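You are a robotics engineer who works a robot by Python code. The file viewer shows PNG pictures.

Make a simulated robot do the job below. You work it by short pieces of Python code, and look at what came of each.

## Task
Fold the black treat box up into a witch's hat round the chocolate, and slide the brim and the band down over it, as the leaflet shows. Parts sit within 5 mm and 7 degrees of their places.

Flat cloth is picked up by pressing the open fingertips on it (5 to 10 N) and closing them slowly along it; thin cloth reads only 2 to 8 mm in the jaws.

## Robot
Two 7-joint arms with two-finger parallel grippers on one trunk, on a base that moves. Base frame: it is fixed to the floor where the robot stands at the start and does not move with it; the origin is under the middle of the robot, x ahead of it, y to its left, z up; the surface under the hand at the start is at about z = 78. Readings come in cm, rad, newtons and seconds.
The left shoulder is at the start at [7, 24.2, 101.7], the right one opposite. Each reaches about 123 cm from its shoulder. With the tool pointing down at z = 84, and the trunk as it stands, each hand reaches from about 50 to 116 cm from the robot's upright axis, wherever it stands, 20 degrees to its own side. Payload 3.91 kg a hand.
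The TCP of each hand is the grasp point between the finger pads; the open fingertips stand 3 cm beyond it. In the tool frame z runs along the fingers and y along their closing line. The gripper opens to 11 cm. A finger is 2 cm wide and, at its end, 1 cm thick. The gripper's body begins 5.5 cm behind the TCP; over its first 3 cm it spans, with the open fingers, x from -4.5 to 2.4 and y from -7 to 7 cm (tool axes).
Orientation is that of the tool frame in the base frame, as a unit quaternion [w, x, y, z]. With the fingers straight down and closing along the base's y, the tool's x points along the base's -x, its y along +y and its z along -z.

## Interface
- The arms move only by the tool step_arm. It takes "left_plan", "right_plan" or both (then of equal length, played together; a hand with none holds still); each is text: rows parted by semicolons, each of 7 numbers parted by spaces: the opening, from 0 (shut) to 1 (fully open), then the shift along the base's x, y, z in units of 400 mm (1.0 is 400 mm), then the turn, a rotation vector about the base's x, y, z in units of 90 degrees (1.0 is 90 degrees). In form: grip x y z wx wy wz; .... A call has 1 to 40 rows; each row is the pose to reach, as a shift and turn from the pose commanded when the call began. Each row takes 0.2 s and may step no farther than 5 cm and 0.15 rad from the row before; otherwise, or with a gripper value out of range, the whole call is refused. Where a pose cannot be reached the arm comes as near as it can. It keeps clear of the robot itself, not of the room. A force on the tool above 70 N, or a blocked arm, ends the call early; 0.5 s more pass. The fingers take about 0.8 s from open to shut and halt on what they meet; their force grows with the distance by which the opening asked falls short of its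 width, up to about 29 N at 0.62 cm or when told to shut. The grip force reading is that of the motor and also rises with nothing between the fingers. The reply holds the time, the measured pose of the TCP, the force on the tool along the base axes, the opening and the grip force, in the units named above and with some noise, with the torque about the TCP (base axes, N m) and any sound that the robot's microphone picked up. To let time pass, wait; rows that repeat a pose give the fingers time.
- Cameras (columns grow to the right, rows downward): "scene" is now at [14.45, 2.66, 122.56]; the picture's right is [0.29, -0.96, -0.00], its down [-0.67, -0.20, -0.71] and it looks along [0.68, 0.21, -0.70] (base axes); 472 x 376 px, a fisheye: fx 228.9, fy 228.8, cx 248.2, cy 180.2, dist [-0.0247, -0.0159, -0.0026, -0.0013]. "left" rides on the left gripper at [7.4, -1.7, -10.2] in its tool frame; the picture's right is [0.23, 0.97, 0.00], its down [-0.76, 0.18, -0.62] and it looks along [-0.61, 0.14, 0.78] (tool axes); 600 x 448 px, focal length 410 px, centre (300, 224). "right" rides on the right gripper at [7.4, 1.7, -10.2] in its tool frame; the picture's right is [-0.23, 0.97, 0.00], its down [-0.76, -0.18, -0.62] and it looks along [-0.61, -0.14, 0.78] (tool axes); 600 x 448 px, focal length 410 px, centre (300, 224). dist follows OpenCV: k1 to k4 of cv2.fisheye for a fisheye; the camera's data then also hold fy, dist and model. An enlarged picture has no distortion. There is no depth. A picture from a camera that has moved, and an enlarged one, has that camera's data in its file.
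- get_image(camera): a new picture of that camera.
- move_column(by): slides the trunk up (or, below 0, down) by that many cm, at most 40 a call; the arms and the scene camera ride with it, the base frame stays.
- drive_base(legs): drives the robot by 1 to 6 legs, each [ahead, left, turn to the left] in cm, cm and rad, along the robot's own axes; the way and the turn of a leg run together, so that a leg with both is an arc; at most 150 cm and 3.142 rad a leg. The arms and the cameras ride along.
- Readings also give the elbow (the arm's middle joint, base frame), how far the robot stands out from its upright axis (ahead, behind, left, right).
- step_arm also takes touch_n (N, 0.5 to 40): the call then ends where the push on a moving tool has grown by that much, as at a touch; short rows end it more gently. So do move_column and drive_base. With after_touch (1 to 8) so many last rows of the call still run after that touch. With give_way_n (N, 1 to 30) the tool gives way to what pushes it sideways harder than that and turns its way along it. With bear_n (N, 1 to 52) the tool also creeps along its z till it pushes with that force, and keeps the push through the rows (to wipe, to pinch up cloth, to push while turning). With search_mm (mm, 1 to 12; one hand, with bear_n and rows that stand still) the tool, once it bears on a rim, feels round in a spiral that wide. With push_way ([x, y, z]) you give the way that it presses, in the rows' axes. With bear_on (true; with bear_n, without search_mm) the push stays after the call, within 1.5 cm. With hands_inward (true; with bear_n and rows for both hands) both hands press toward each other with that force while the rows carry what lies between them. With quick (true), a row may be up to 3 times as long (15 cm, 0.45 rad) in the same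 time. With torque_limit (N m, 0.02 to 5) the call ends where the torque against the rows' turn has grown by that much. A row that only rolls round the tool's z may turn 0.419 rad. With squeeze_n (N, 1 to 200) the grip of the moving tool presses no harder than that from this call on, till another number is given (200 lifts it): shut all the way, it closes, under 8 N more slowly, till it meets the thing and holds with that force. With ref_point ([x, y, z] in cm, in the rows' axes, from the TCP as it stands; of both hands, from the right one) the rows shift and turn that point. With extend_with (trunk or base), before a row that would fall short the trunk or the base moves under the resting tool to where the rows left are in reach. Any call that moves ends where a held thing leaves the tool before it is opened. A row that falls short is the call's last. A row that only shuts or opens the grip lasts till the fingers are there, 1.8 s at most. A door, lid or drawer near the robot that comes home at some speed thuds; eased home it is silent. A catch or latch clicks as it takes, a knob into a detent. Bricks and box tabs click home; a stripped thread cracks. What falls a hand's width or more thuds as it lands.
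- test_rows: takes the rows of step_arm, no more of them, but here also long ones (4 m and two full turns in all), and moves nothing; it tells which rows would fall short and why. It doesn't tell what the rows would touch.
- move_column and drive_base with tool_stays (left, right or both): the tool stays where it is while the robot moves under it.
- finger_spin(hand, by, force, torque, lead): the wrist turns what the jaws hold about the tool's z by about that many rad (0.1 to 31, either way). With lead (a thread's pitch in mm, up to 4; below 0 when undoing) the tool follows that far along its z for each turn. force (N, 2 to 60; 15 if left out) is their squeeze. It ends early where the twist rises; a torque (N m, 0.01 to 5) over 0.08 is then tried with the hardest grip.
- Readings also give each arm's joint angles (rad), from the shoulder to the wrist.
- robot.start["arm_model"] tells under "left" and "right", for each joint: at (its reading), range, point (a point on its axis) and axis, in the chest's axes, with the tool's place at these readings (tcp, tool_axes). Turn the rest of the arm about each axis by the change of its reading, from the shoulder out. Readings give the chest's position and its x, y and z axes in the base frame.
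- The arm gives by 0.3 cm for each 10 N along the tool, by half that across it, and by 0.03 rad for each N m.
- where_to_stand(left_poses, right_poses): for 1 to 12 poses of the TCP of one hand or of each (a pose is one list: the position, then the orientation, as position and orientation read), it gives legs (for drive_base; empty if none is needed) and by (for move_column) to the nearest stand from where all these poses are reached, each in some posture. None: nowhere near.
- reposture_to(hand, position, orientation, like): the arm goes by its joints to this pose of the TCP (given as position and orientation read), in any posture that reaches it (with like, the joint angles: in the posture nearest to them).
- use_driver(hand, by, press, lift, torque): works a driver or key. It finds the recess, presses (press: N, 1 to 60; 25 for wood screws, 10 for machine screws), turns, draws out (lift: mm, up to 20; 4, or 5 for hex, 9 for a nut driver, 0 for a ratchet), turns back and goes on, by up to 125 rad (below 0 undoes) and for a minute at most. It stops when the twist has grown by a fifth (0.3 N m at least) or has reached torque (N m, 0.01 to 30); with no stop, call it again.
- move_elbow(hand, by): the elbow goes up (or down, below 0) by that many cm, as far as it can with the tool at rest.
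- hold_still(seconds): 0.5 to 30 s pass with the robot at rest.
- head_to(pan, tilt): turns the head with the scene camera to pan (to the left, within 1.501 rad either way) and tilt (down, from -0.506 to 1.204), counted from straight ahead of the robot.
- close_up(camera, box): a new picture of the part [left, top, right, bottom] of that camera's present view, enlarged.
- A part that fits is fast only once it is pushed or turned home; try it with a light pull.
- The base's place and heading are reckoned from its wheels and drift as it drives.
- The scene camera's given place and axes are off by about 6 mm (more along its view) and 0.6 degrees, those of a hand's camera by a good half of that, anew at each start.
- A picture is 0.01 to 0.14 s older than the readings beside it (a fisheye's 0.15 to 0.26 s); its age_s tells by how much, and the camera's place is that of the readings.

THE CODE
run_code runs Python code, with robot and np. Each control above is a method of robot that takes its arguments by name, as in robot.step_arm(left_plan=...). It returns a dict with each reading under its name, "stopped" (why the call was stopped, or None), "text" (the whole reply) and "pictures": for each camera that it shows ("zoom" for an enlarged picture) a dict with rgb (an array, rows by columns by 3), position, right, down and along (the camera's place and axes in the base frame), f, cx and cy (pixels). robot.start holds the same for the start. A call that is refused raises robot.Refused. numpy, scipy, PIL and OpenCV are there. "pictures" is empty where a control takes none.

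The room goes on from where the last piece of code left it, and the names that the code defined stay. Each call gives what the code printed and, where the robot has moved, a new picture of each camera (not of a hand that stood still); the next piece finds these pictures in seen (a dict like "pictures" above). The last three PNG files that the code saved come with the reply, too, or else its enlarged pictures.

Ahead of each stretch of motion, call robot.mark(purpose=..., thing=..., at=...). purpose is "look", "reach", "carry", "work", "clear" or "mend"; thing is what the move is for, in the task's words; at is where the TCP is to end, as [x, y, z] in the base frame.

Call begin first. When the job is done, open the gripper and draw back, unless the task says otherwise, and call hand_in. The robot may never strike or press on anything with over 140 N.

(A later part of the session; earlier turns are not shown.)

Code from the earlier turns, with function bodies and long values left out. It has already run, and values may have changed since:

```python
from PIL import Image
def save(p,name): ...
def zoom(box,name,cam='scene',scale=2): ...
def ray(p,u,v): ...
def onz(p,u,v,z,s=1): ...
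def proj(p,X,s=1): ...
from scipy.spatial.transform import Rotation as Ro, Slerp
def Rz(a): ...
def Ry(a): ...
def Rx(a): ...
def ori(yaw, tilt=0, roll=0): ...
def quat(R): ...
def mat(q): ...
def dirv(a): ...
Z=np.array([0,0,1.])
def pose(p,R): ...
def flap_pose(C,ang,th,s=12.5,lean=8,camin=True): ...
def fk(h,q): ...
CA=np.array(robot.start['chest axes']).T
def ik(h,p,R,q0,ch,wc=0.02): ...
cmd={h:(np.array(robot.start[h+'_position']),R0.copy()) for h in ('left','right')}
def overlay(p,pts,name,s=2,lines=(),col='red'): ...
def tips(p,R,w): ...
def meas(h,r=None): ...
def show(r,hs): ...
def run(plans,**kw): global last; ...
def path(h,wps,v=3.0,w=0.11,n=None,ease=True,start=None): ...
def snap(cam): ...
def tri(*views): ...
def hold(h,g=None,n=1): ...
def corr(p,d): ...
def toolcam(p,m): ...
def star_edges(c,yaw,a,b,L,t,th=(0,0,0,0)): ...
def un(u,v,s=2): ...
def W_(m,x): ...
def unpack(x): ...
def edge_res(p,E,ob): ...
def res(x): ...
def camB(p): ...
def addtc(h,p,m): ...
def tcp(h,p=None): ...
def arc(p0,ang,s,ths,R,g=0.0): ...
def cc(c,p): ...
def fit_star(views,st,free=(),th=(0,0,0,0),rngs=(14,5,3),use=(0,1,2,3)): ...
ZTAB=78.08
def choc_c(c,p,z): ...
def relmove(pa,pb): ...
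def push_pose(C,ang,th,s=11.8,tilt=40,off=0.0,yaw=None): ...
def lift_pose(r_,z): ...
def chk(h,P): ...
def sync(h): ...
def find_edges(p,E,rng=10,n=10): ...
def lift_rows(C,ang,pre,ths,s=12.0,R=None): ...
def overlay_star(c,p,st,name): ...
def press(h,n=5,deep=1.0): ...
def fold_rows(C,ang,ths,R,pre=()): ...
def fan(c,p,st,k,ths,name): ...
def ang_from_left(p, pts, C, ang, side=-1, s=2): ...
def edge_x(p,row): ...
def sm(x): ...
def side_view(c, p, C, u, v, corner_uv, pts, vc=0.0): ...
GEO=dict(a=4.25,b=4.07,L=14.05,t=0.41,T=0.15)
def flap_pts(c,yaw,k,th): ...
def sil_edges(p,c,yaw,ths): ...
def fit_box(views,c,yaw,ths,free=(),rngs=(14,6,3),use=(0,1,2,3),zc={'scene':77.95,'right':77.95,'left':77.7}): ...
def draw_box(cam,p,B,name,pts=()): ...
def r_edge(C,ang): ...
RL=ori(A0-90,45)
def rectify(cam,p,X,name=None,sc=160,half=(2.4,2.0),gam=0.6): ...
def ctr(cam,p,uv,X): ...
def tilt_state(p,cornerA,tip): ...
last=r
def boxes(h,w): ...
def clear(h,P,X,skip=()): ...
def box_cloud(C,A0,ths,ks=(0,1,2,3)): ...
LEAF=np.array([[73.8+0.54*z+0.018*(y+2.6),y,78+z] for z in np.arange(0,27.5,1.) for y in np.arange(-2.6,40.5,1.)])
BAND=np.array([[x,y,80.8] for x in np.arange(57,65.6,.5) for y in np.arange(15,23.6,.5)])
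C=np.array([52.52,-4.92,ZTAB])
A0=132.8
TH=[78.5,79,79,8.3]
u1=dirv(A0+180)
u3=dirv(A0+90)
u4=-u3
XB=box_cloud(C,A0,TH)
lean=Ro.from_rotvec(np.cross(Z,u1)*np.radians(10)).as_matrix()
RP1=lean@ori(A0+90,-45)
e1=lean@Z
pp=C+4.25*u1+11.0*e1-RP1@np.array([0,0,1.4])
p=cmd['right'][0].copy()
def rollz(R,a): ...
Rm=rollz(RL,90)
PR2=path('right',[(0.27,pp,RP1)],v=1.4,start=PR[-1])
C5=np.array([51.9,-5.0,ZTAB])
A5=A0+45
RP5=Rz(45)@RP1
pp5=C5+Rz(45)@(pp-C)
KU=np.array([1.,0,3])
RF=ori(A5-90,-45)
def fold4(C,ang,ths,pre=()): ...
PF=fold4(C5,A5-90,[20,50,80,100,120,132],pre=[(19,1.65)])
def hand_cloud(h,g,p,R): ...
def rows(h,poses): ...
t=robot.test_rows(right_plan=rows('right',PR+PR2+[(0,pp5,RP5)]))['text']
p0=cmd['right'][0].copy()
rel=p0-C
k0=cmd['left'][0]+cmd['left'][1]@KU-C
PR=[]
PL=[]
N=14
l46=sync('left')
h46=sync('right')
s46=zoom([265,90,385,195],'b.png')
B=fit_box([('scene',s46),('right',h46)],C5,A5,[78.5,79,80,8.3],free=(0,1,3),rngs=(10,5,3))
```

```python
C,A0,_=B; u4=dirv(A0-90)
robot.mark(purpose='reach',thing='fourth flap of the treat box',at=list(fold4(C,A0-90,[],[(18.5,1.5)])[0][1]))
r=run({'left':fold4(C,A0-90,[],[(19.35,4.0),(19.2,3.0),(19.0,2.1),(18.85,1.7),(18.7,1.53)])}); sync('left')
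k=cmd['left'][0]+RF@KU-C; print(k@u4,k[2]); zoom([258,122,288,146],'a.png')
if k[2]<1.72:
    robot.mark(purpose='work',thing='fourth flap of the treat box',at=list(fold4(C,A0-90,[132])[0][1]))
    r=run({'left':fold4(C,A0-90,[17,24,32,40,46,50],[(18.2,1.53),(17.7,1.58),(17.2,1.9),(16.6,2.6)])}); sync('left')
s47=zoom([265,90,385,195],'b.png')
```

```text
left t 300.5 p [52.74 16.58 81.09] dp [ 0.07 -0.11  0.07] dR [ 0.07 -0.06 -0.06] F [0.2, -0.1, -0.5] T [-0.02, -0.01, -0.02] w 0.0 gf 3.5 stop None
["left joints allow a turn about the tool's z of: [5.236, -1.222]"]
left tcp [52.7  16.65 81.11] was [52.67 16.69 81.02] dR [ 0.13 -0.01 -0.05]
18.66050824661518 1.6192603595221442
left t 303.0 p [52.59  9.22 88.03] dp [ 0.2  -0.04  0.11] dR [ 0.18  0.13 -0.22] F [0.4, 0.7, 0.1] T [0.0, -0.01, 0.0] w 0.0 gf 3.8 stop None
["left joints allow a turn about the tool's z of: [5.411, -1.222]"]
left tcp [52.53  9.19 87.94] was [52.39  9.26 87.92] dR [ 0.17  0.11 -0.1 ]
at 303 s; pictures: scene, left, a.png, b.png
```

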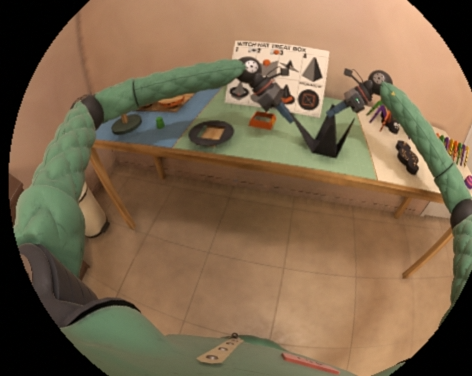

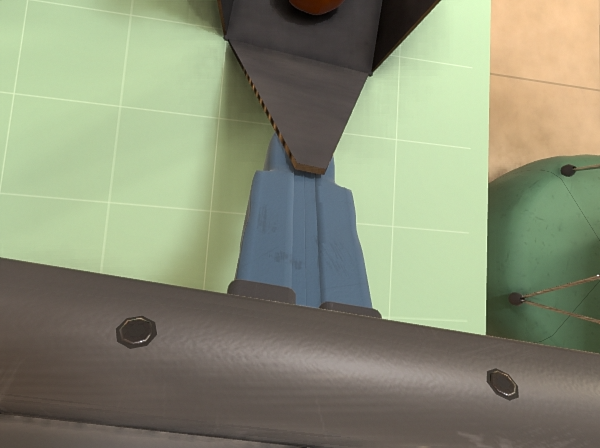

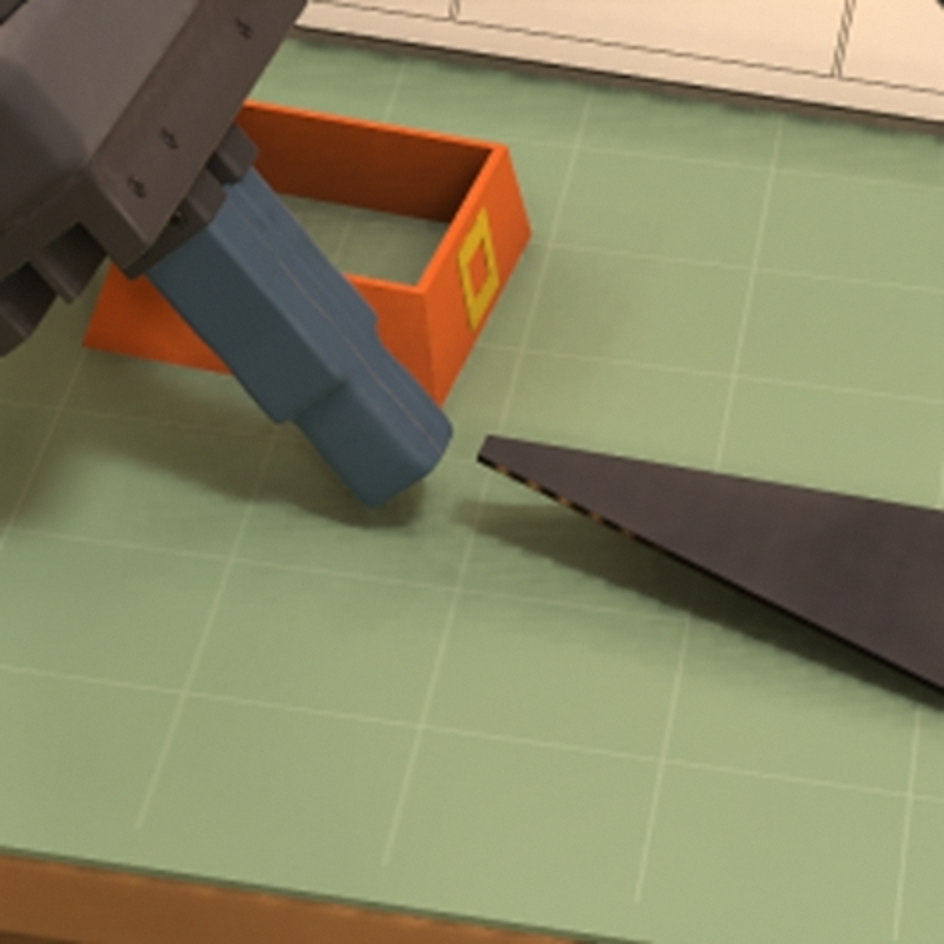

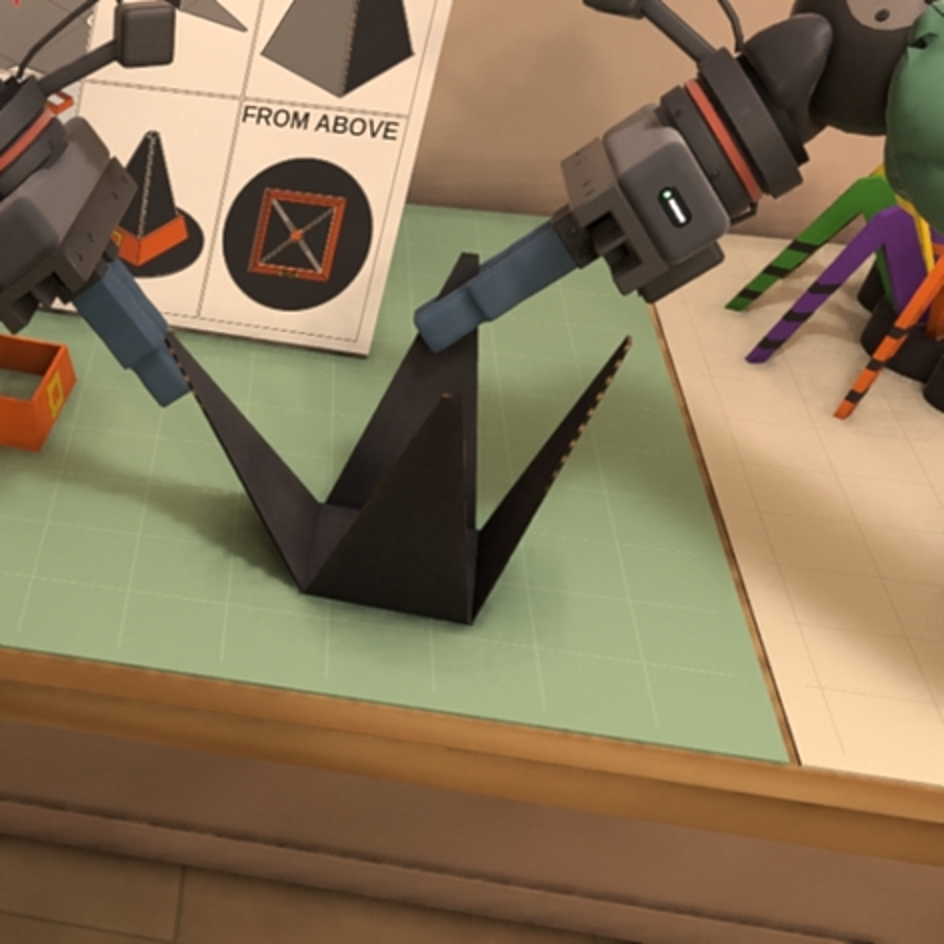

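```python
B=fit_box([('scene',s47),('right',snap('right')[0])],C,A0,[78.5,78.5,80,51],free=(3,),rngs=(8,4,3)); C,A0,_=B
r=run({'left':fold4(C,A0-90,[54,61,69,77,85,92,98,103,105])}); sync('left'); show(last,['right'])
s48=zoom([275,85,385,185],'b.png')
B=fit_box([('scene',s48),('right',snap('right')[0])],C,A0,[78.5,78.5,80,105],free=(3,),rngs=(8,4,3)); draw_box('scene',s48,B,'b.png')
```

```text
fit [ 51.91  -5.02 178.49  50.27] [111, 50] rms 0.087
left t 305.6 p [52.   -0.27 87.66] dp [-0.07 -0.07 -0.04] dR [ 0.18 -0.02 -0.16] F [0.0, 1.2, 0.8] T [0.04, -0.01, 0.01] w 0.0 gf 4.3 stop None
["left joints allow a turn about the tool's z of: [5.411, -1.047]"]
left tcp [51.95 -0.26 87.67] was [52.07 -0.2  87.7 ] dR [ 0.25  0.01 -0.09]
right t 305.6 p [58.12 -6.2  90.06] dp [-0.02 -0.13  0.09] dR [-0.11  0.28 -0.13] F [0.3, -0.9, 0.6] T [0.02, 0.0, 0.02] w 0.15 gf 17.8 stop None
["left joints allow a turn about the tool's z of: [5.411, -1.047]"]
fit [ 51.8   -5.04 177.85 104.95] [83, 21] rms 0.074
at 306 s; pictures: scene, left, b.png
```

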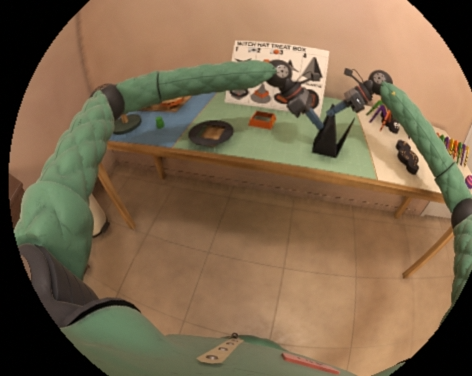

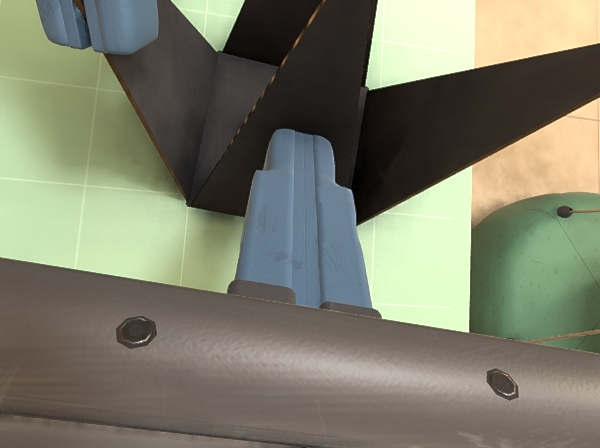

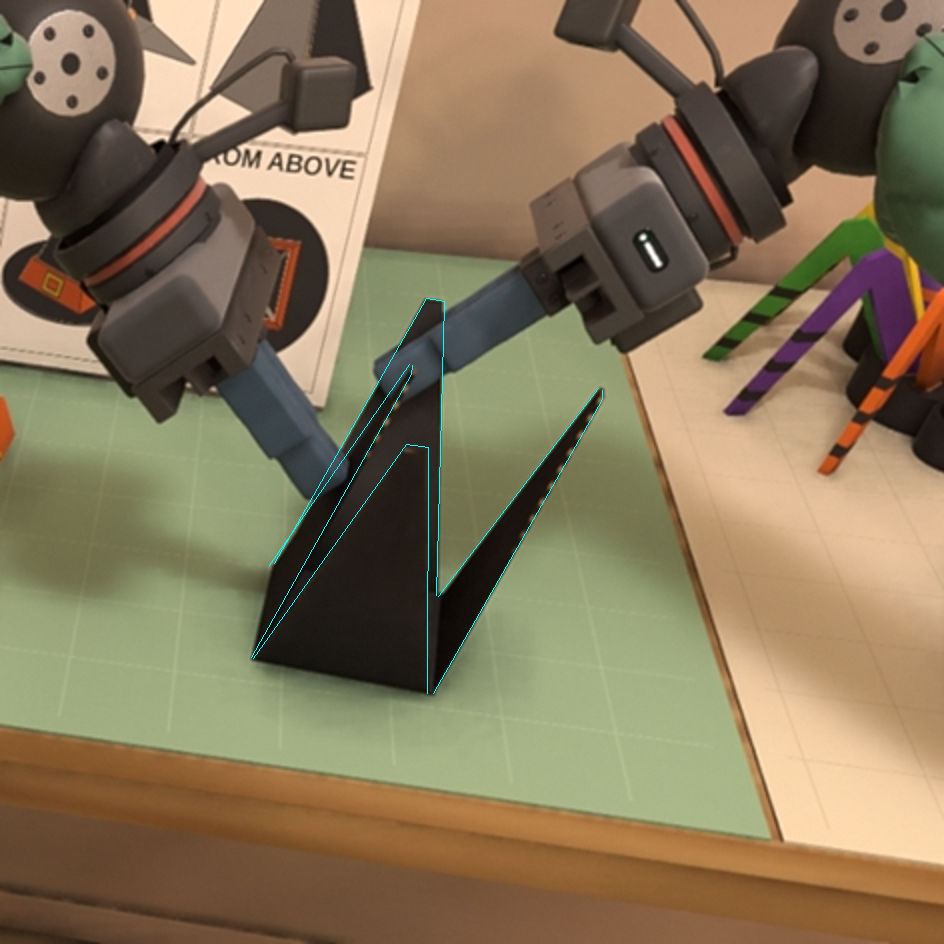

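```python
C,A0,_=B
r=run({'left':fold4(C,A0-90,[109,115,121,126,130,131.5])}); sync('left')
s49=zoom([275,85,385,185],'b.png')
B=fit_box([('scene',s49)],C,A0,[78,78.5,80,131],free=(3,),rngs=(8,4,3)); draw_box('scene',s49,B,'b.png')
```

```text
left t 307.1 p [51.7  -3.52 85.96] dp [-0.15  0.13  0.1 ] dR [ 0.18 -0.02 -0.16] F [0.7, 0.2, 0.7] T [0.0, 0.0, 0.03] w 0.0 gf 4.1 stop None
["left joints allow a turn about the tool's z of: [5.411, -1.047]"]
left tcp [51.72 -3.61 85.9 ] was [51.85 -3.65 85.86] dR [ 0.12 -0.09 -0.  ]
fit [ 51.83  -5.07 177.94 129.66] [85] rms 0.071
at 307 s; pictures: scene, left, b.png
```

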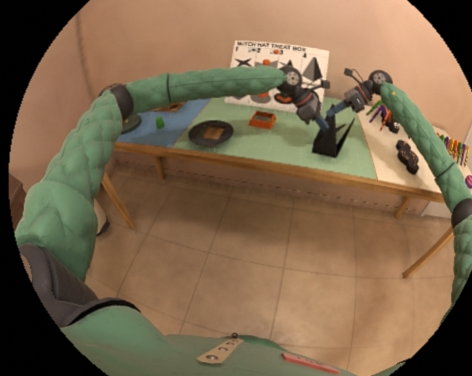

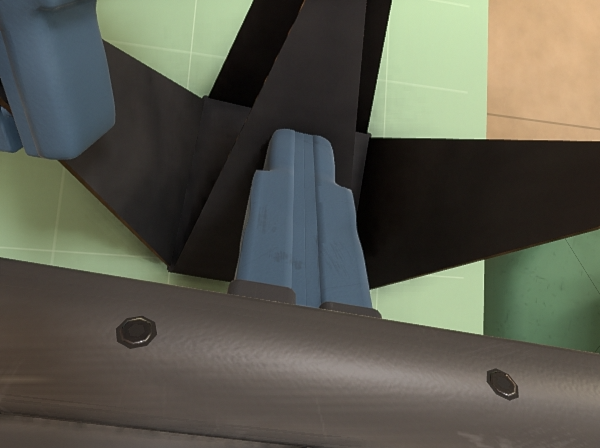

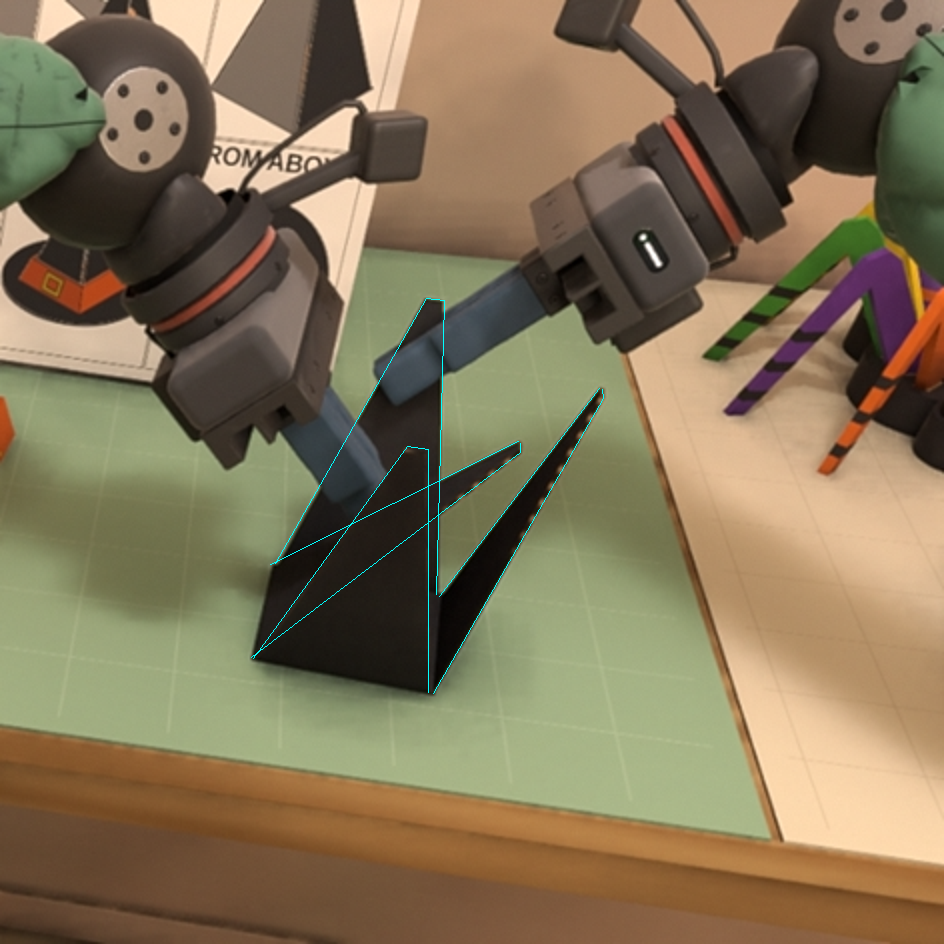

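```python
r=run({'left':fold4(C,A0-90,[132.3,133.3])})
r=robot.hold_still(seconds=18); last=r
s49=zoom([275,85,385,185],'b.png'); fit_box([('scene',s49)],C,A0,[78,78.5,80,131],free=(3,),rngs=(8,4,3))
P=fold4(C,A0-90,[130,123,114,104,94,85,77,70,64,61])
robot.mark(purpose='clear',thing='fourth flap of the treat box',at=list(P[-1][1]))
r=run({'left':P}); l50=sync('left'); s50=zoom([275,85,385,185],'b.png')
B=fit_box([('scene',s50),('right',snap('right')[0])],C,A0,[78,78.5,80,79],free=(0,1,3),rngs=(8,4,3)); draw_box('scene',s50,B,'b.png'); draw_box('right',snap('right')[0],B,'a.png',pts=[B[0]+1.55*Z])
```

```text
left t 307.8 p [51.85 -3.89 85.87] dp [ 0.   -0.04  0.19] dR [ 0.21  0.01 -0.09] F [0.2, 1.5, 0.2] T [0.04, -0.03, 0.03] w 0.0 gf 4.5 stop None
["left joints allow a turn about the tool's z of: [5.411, -1.047]"]
fit [ 51.85  -5.09 178.   133.77] [81] rms 0.077
left t 328.1 p [52.36  7.05 88.65] dp [0.11 0.04 0.07] dR [ 0.1  -0.03  0.02] F [0.2, 0.8, -0.5] T [0.02, 0.0, 0.0] w 0.0 gf 4.3 stop None
["left joints allow a turn about the tool's z of: [5.411, -1.222]"]
left tcp [52.35  7.03 88.6 ] was [52.25  7.01 88.58] dR [ 0.18  0.12 -0.14]
fit [ 51.82  -5.08 178.19  82.25  78.88  78.72] [108, 60] rms 0.073
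at 328 s; pictures: scene, left, b.png, a.png
```

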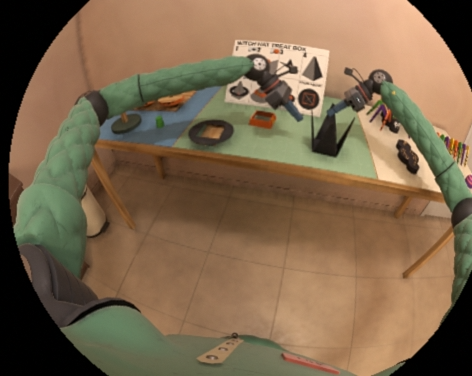

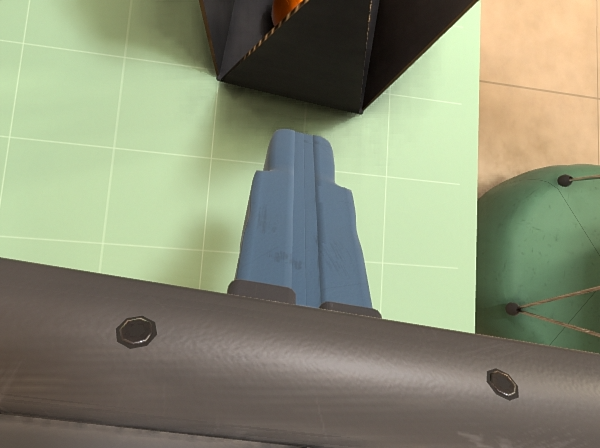

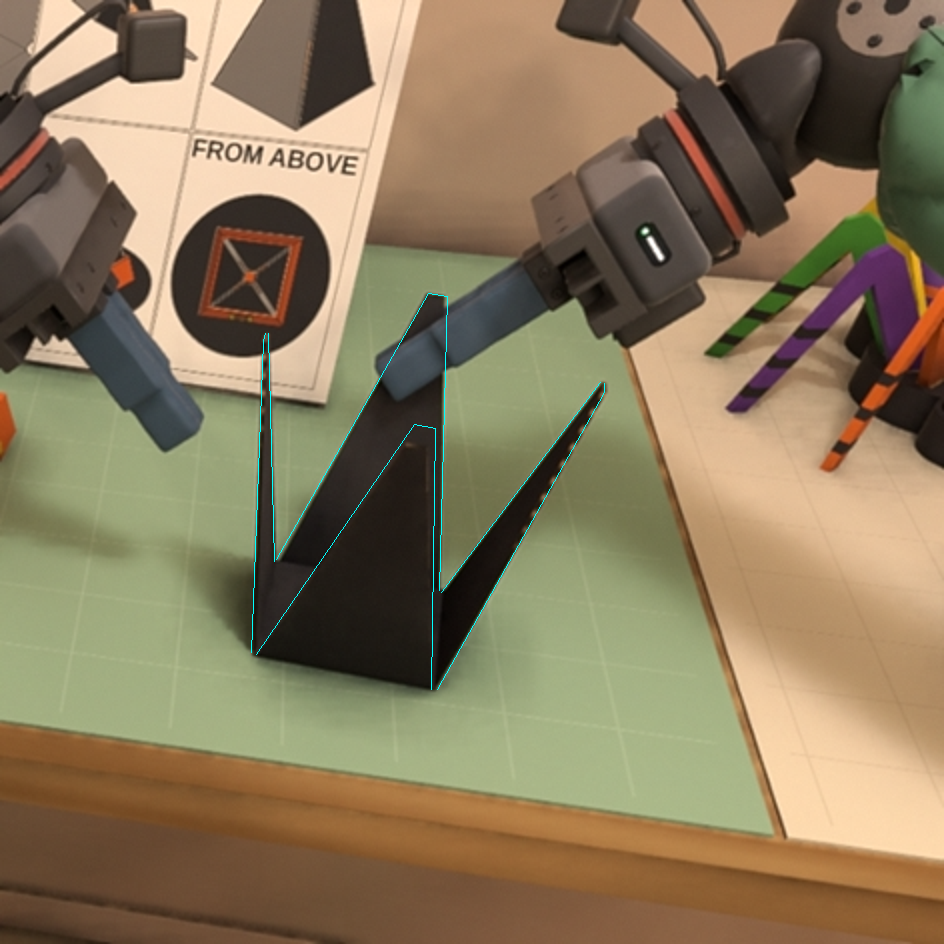

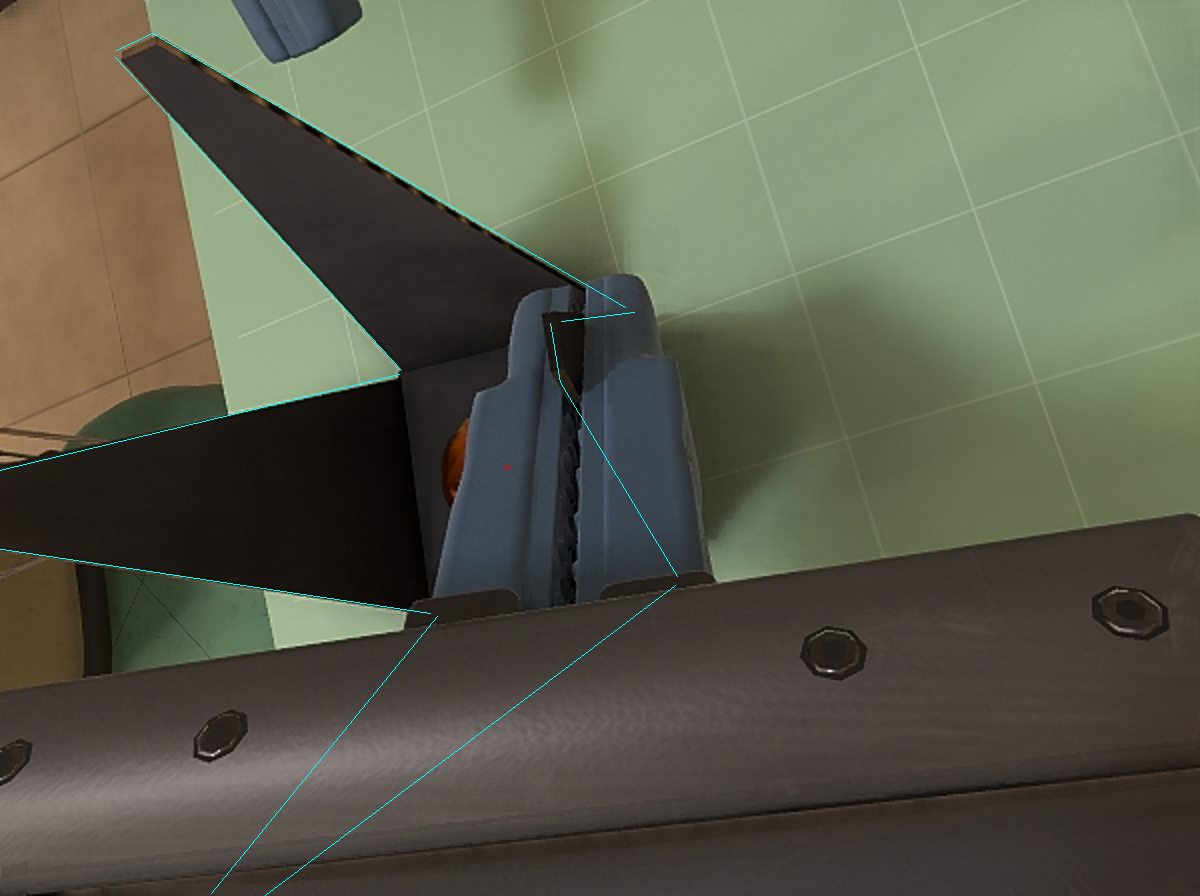

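```python
C=np.array([51.83,-5.08,ZTAB]); A0=178.0; TH=[78.3,78.8,79,79]; XB=box_cloud(C,A0,TH)
D1=dirv(A0-135); D2=dirv(A0-45); RG=ori(A0+45,-90)
sync('right'); p=cmd['right'][0].copy(); Rn=cmd['right'][1]
PR=path('right',[(0.3,p-6.5*Rn[:,2]+1.0*Z,Rn),(0.8,C-1.5*D1-4*D2+18.5*Z,ori(A0+65,-72)),(1.0,C-0.8*D1+15.8*Z,RG)],v=1.8,w=0.1,start=(0.25,p,Rn))
print(len(PR),chk('right',PR)); print(clear('right',PR,XB))
pG=C-0.3*D1+9.8*Z
print(robot.test_rows(right_plan=rows('right',PR+[(1,pG,RG),(1,pG-2*Z,RG)]))['text'])
CHn=np.array(last['chest position'])+[0.9,0.2,-0.6]; q=np.array(last['right_joint angles']); print(q,last['right_elbow'])
for g,pp_,R in PR[::3]+[(1,pG,RG)]:
    q,e,mg=ik('right',pp_,R,q,CHn,wc=0.3); print(q,round(e,2),(CHn+CA@fk('right',q)[2][3]))
RA=ori(A0-135,-45)
def assist(th,z=12.6):
    r_=4.32+z/np.tan(np.radians(th)); d=r_/2**.5; return (2*d/11,C+d*D1+z*Z-RA@KU,RA)
PL=path('left',[(0.4,C+dirv(70)*13.5+13*Z,ori(70,-45)),(0.9,assist(78.5)[1]+1.5*D1,RA)],n=len(PR))
print(clear('left',PL,XB)); print(clear('left',PL,LEAF)); print([clear('left',[l],hand_cloud('right',*q_)) for l,q_ in zip(PL,PR)]); print(clear('left',[assist(88)],hand_cloud('right',1,pG,RG)),clear('left',[assist(88)],hand_cloud('right',0.8,pG,RG)))
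```

```text
right tcp [58.09 -6.15 90.01] was [58.14 -6.07 89.97] dR [-0.19  0.23 -0.27]
18 (np.float64(2.15), 0.096)
1.1tip+1 1.2tip+1 1.4tip+1 2.6tip+1 3.3tip+1 3.7tip+1 3.9tip+1 3.9tip+1 3.8tip+1 3.8tip+1 3.9tip+1 4.1tip+1 4.1tip+1 3.4rail 2.5rail 1.5rail 1.1rail 0.9fin+1
every row is in reach
[ 1.22  0.58 -0.98  1.53 -1.3   1.4  -0.59] [23.3, -50.98, 87.41]
[ 1.22  0.58 -0.97  1.52 -1.29  1.41 -0.6 ] 0.0 [ 24.41 -51.15  87.13]
[ 1.26  0.61 -0.95  1.5  -1.25  1.47 -0.61] 0.0 [ 24.11 -52.67  89.34]
[ 1.21  0.66 -0.9   1.6  -1.29  1.29 -0.54] 0.0 [ 21.95 -55.07  87.62]
[ 1.09  0.73 -0.83  1.8  -1.44  0.99 -0.38] 0.0 [ 18.04 -58.27  84.13]
[ 0.96  0.75 -0.76  1.96 -1.75  0.74 -0.12] 0.0 [ 14.91 -59.18  79.78]
[ 0.72  0.6  -0.58  2.07 -2.27  0.7   0.15] 0.01 [ 12.11 -52.79  68.72]
[ 0.55  0.5  -0.54  2.06 -2.47  0.61  0.15] 0.0 [  7.6  -48.54  61.8 ]
3.2tip-1 3.3tip-1 3.5tip-1 3.6tip+1 3.8tip+1 3.9tip+1 4.1tip+1 4.3tip+1 4.4tip+1 4.3tip+1 4.1tip+1 3.8tip+1 3.5tip+1 3.0tip+1 2.5tip+1 1.9tip+1 1.5tip+1 1.3tip+1
18.6rail 18.1rail 17.5rail 16.8rail 16.3rail 15.8rail 15.4rail 15.0rail 14.3wrist 13.6wrist 13.0wrist 12.4wrist 11.6wrist 10.8wrist 10.1wrist 9.4wrist 9.0wrist 8.8wrist
['8.6tip-1', '10.0tip-1', '11.7tip-1', '12.9tip-1', '13.3tip-1', '13.0tip-1', '12.8tip-1', '12.6tip-1', '12.4tip-1', '12.1tip-1', '11.6tip-1', '10.8tip-1', '10.0tip-1', '8.9tip-1', '7.5tip-1', '6.2tip-1', '5.2tip-1', '4.7tip-1']
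2.1tip+1 1.7tip-1
at 328 s; pictures: scene
```

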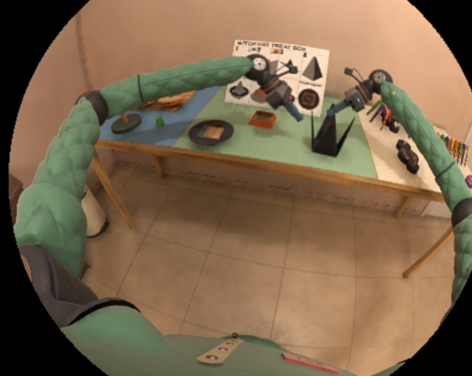

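```python
robot.mark(purpose='reach',thing='four flaps of the treat box',at=list(pG))
run({'right':hold('right',0.25)})
r=run({'left':PL,'right':PR}); h51=sync('right'); l51=sync('left'); print(last['right_joint angles'],last['right_elbow'])
s51=zoom([275,80,395,190],'b.png')
B=fit_box([('scene',s51),('right',h51),('left',l51)],C,A0,TH,free=(0,1,2,3),rngs=(8,4,3)); draw_box('scene',s51,B,'b.png'); draw_box('right',h51,B,'a.png',pts=[B[0]+1.5*Z]); draw_box('left',l51,B,'c.png',pts=[B[0]+1.5*Z])
```

```text
right t 328.7 p [58.13 -6.12 89.94] dp [ 0.04  0.03 -0.07] dR [-0.11  0.28 -0.13] F [0.0, 0.9, 0.7] T [0.0, 0.01, 0.02] w 2.71 gf 0.0 stop None
["right joints allow a turn about the tool's z of: [4.363, -2.269]"]
left t 333.6 p [58.64  1.08 92.26] dp [ 0.08 -0.11  0.17] dR [ 0.19 -0.07 -0.01] F [0.3, 0.7, 0.5] T [-0.03, -0.01, -0.01] w 10.0 gf 0.1 stop None
right t 333.6 p [51.08 -5.48 93.95] dp [-0.16  0.15  0.07] dR [ 0.06  0.29 -0.21] F [-0.2, 0.5, 0.4] T [0.0, 0.0, 0.0] w 10.85 gf 0.1 stop None
["left joints allow a turn about the tool's z of: [4.712, -1.745]", "right joints allow a turn about the tool's z of: [2.618, -3.84]"]
right tcp [51.08 -5.41 93.93] was [51.24 -5.63 93.88] dR [ 0.05  0.24 -0.08]
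left tcp [58.66  1.13 92.14] was [58.56  1.19 92.09] dR [0.02 0.01 0.  ]
[0.7, 0.599, -0.635, 2.098, -2.539, 0.621, 0.372] [10.28, -52.63, 68.94]
fit [ 51.81  -5.13 178.55  76.77  78.75  80.43  78.84] [89, 39, 50] rms 0.074
at 334 s; pictures: scene, right, left, b.png, a.png, c.png
```

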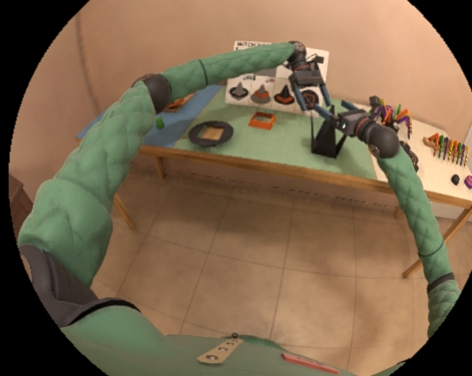

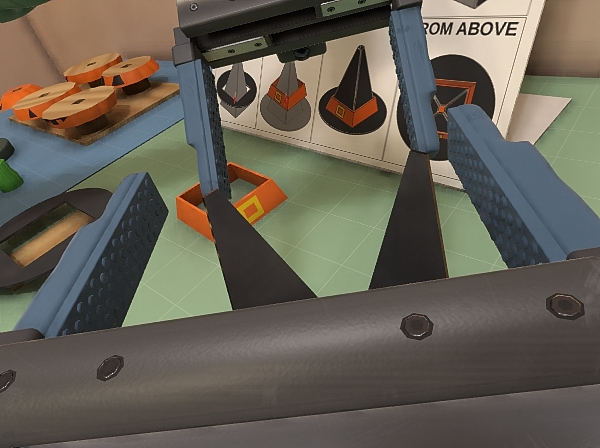

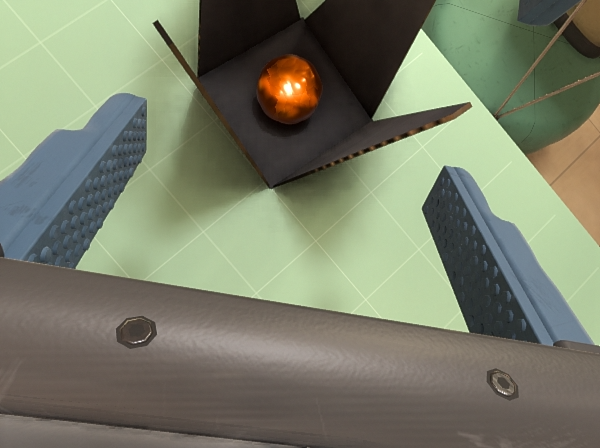

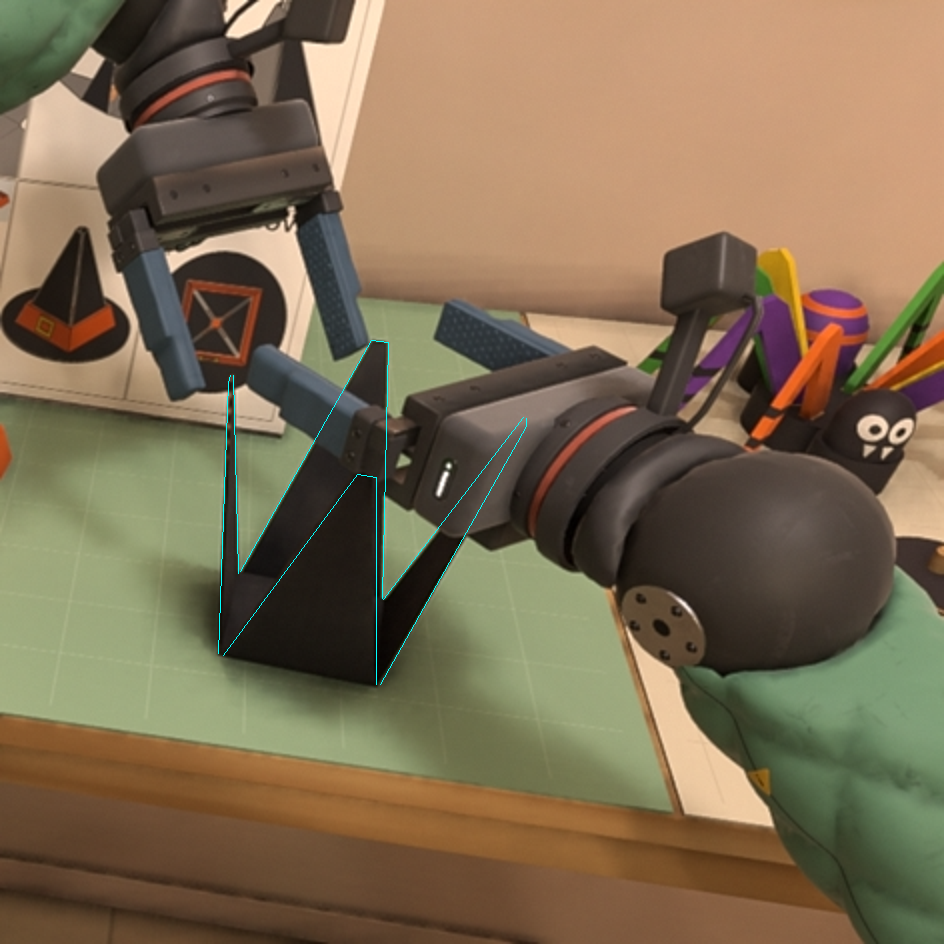

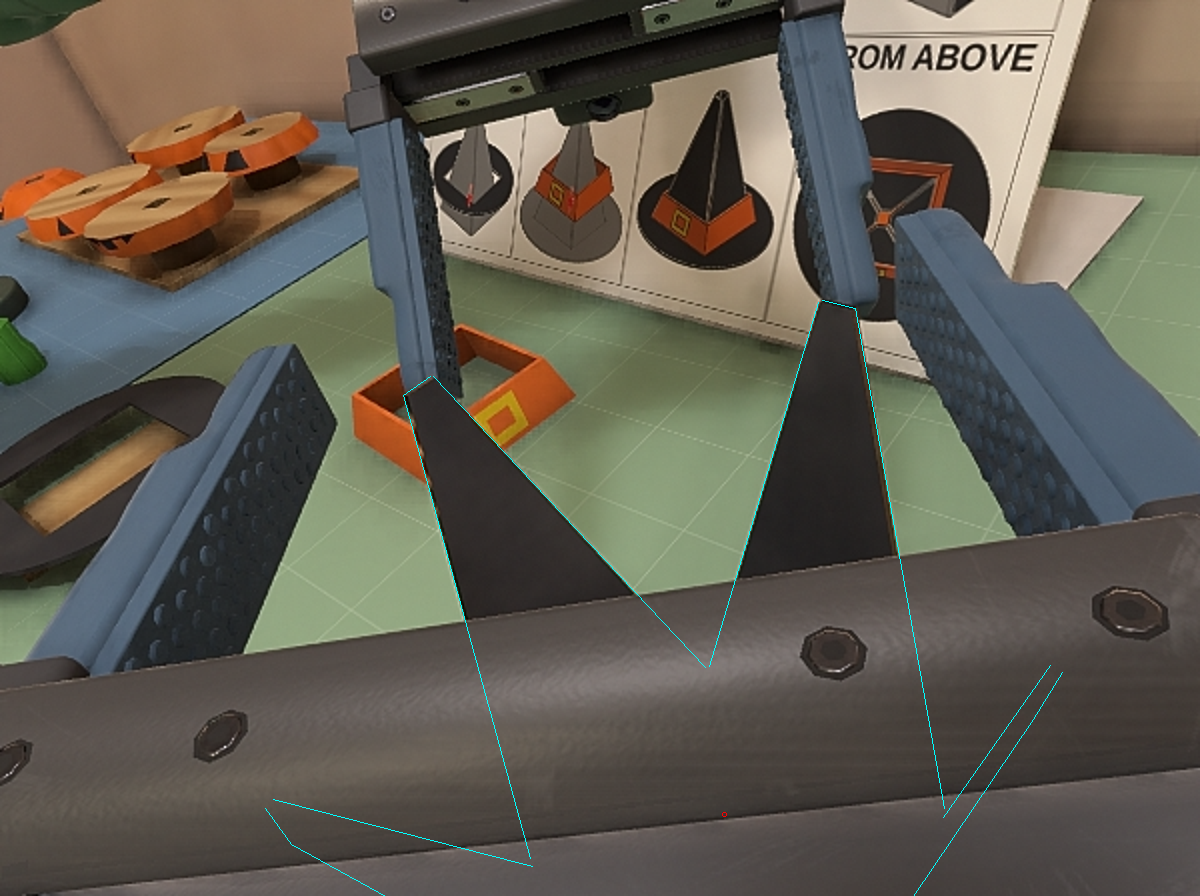

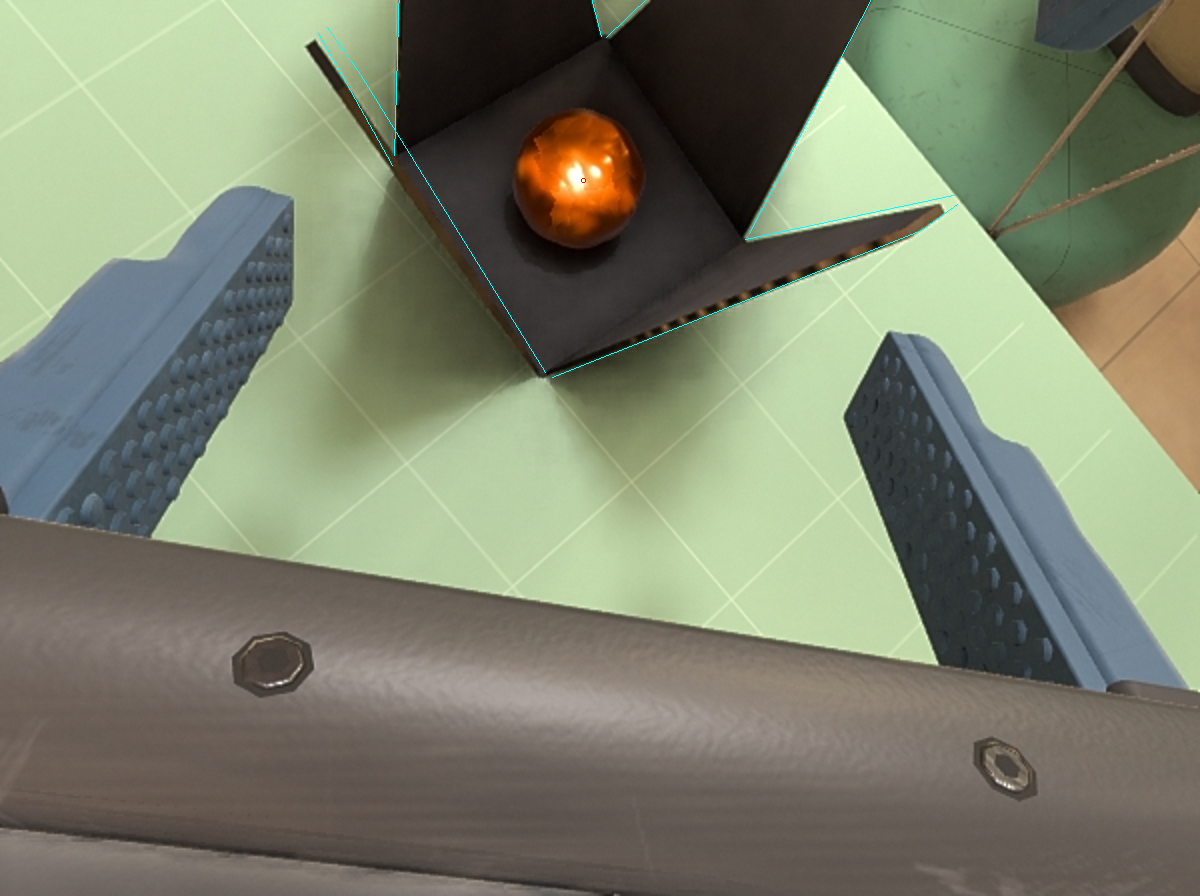

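```python
import inspect
print(boxes('right',10.85)); print(GEO)
ps=zoom([265,60,405,190],'s.png')
pl=snap('left')[0]; pr=snap('right')[0]
Image.fromarray(np.asarray(pl['rgb']).astype(np.uint8)).resize((1200,896),Image.BICUBIC).save('l.png')
Image.fromarray(np.asarray(pr['rgb']).astype(np.uint8)).resize((1200,896),Image.BICUBIC).save('r.png')
print(last['text'])
```

```text
{'rail': ([-2.4, -7, -8.0], [2.4, 7, -5.5]), 'body': ([-2.6, -7, -11.5], [2.6, 7, -8]), 'box': ([-4.6, -3.5, -12.5], [-2.4, 3.5, -7.5]), 'neck': ([-4, -4, -17], [4, 4, -11.5]), 'wrist': ([-6, -6, -27], [6, 6, -16]), 'cam': ([6.2, -0.10000000000000009, -13], [9.9, 3.5, -9.0]), 'brk': ([2.5, 0.5, -14], [7.5, 2.9, -11]), 'tip-1': ([-1, -6.425, 0.5], [1, -5.425, 3]), 'fin-1': ([-1.1, -6.975, -5.5], [1.1, -5.425, 0.5]), 'tip+1': ([-1, 5.425, 0.5], [1, 6.425, 3]), 'fin+1': ([-1.1, 5.425, -5.5], [1.1, 6.975, 0.5])}
{'a': 4.25, 'b': 4.07, 'L': 14.05, 't': 0.41, 'T': 0.15}
t: 333.6
left_position: [58.64, 1.08, 92.26]
left_orientation: [-0.355, -0.339, 0.86, -0.139]
left_ft_force: [0.3, 0.7, 0.5]
left_torque: [-0.03, -0.01, -0.01]
left_gripper_width: 10.0
left_grip_force: 0.1
left_joint angles: [1.552, 0.414, -1.447, 1.203, 2.293, -1.667, 1.611]
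left_elbow: [29.39, 42.51, 102.01]
right_position: [51.08, -5.48, 93.95]
right_orientation: [-0.259, 0.66, 0.257, 0.657]
right_ft_force: [-0.2, 0.5, 0.4]
right_torque: [0.0, 0.0, 0.0]
right_gripper_width: 10.85
right_grip_force: 0.1
right_joint angles: [0.7, 0.599, -0.635, 2.098, -2.539, 0.621, 0.372]
right_elbow: [10.28, -52.63, 68.94]
left joints allow a turn about the tool's z of: [4.712, -1.745]
right joints allow a turn about the tool's z of: [2.618, -3.84]
trunk travel left (down, up): [-46.7, 47.3]
robot x, y, heading: [-28.22, 0.35, 0.006]
stands out: [103.8, 27.0, 51.5, 62.6]
chest position: [-27.33, -0.08, 102.3]
chest axes: [[0.9999, 0.0021, -0.0106], [-0.0021, 1.0, 0.0007], [0.0106, -0.0007, 0.9999]]
head pan, tilt: [0.293, 0.764]
at 334 s; pictures: s.png, l.png, r.png
```

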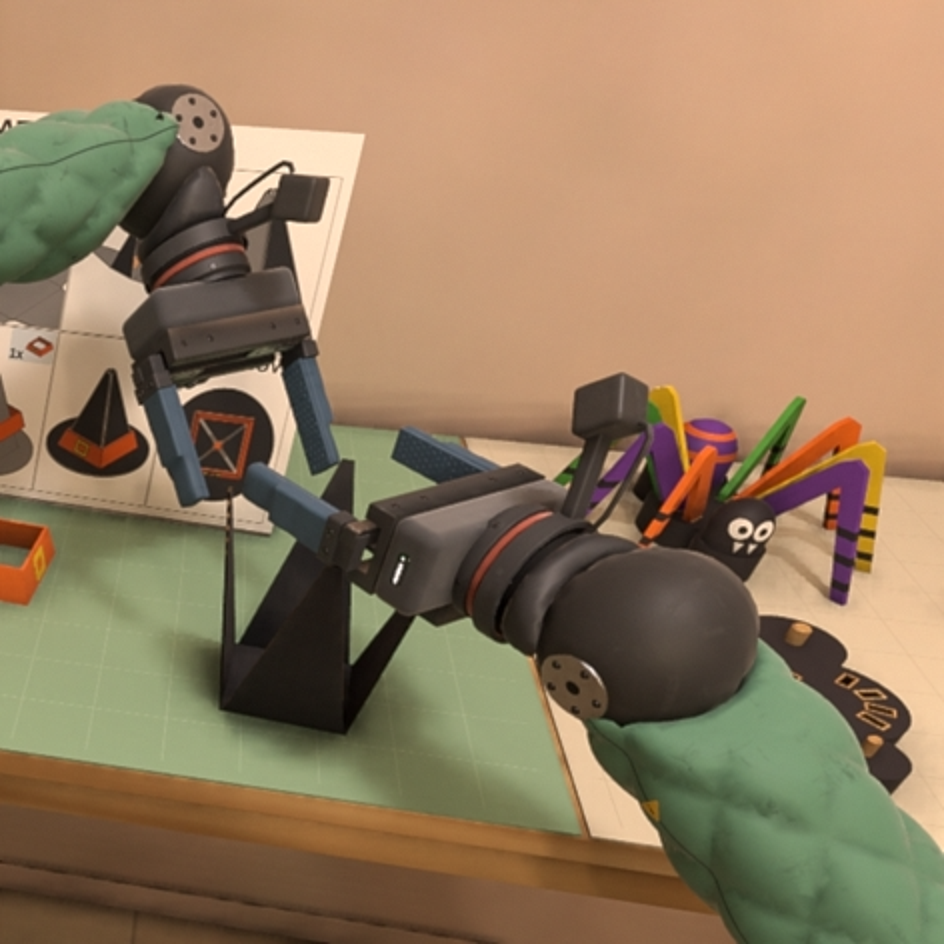

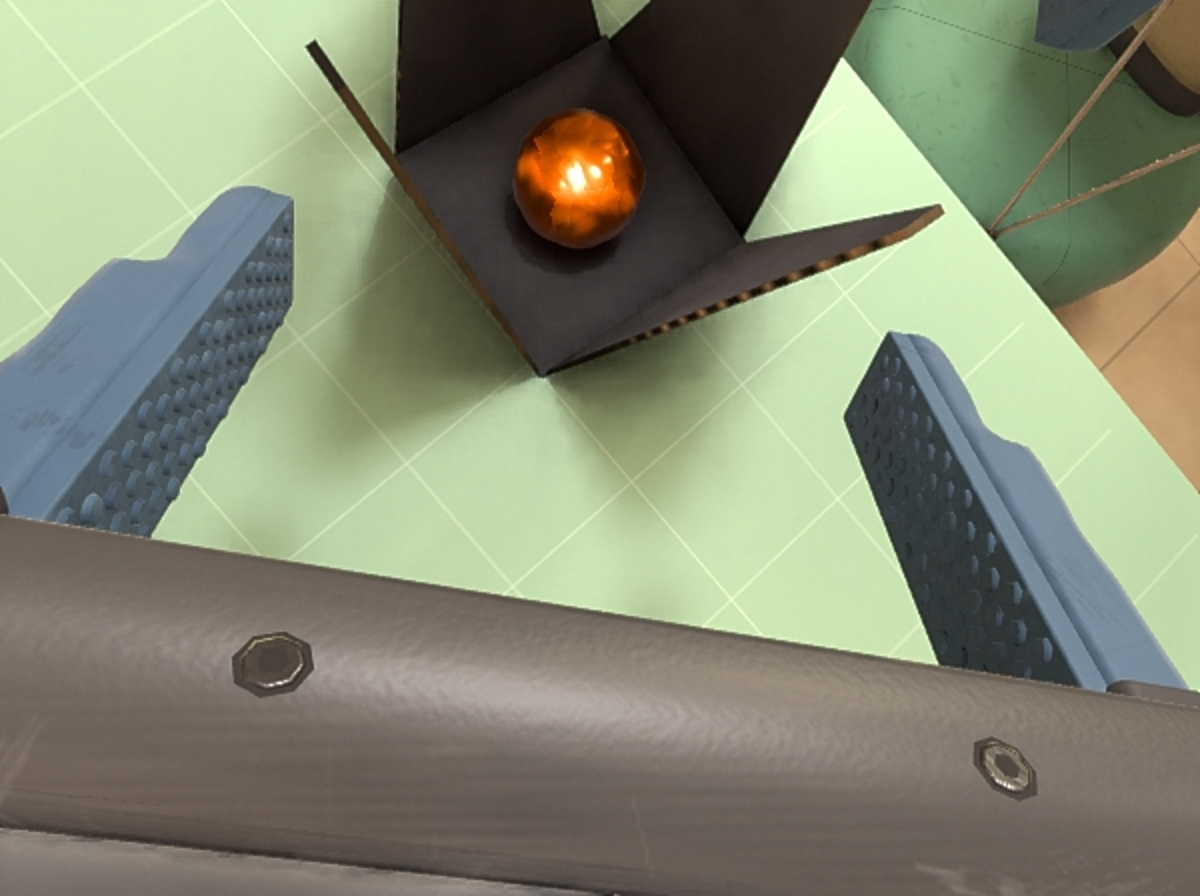

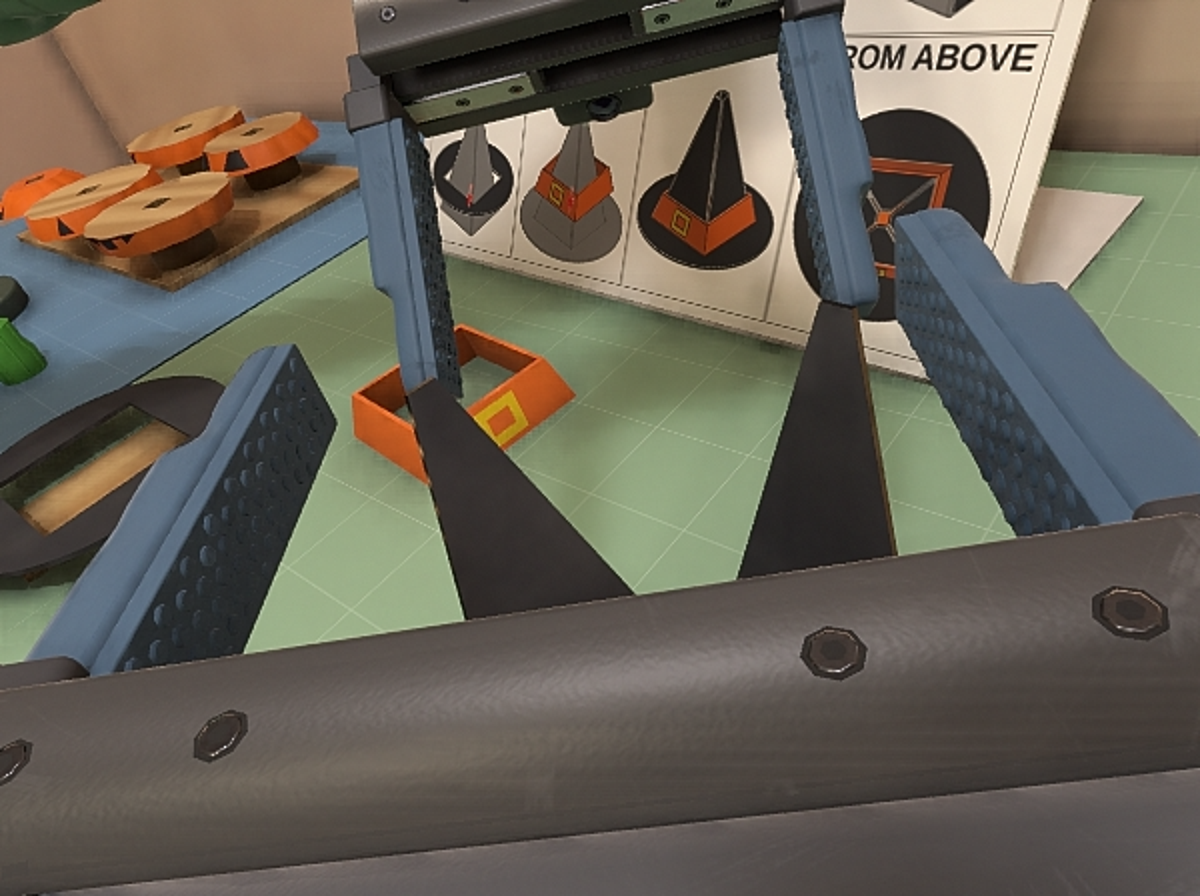

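```python
ps=zoom([275,80,395,190],'s.png')
Bn=fit_box([('scene',ps),('left',pl),('right',pr)],C,A0,TH,free=(0,1,2,3),rngs=(6,3))
print(Bn)
draw_box('scene',ps,Bn,'s.png'); draw_box('left',pl,Bn,'l.png'); draw_box('right',pr,Bn,'r.png')
```

```text
fit [ 51.8   -5.13 178.51  77.1   78.7   80.42  78.85] [91, 52, 39] rms 0.073
(array([51.8 , -5.13, 78.08]), np.float64(178.50958726792615), [np.float64(77.10475659929796), np.float64(78.70304333491342), np.float64(80.42030154692934), np.float64(78.84599721819306)])
at 334 s; pictures: s.png, l.png, r.png
```

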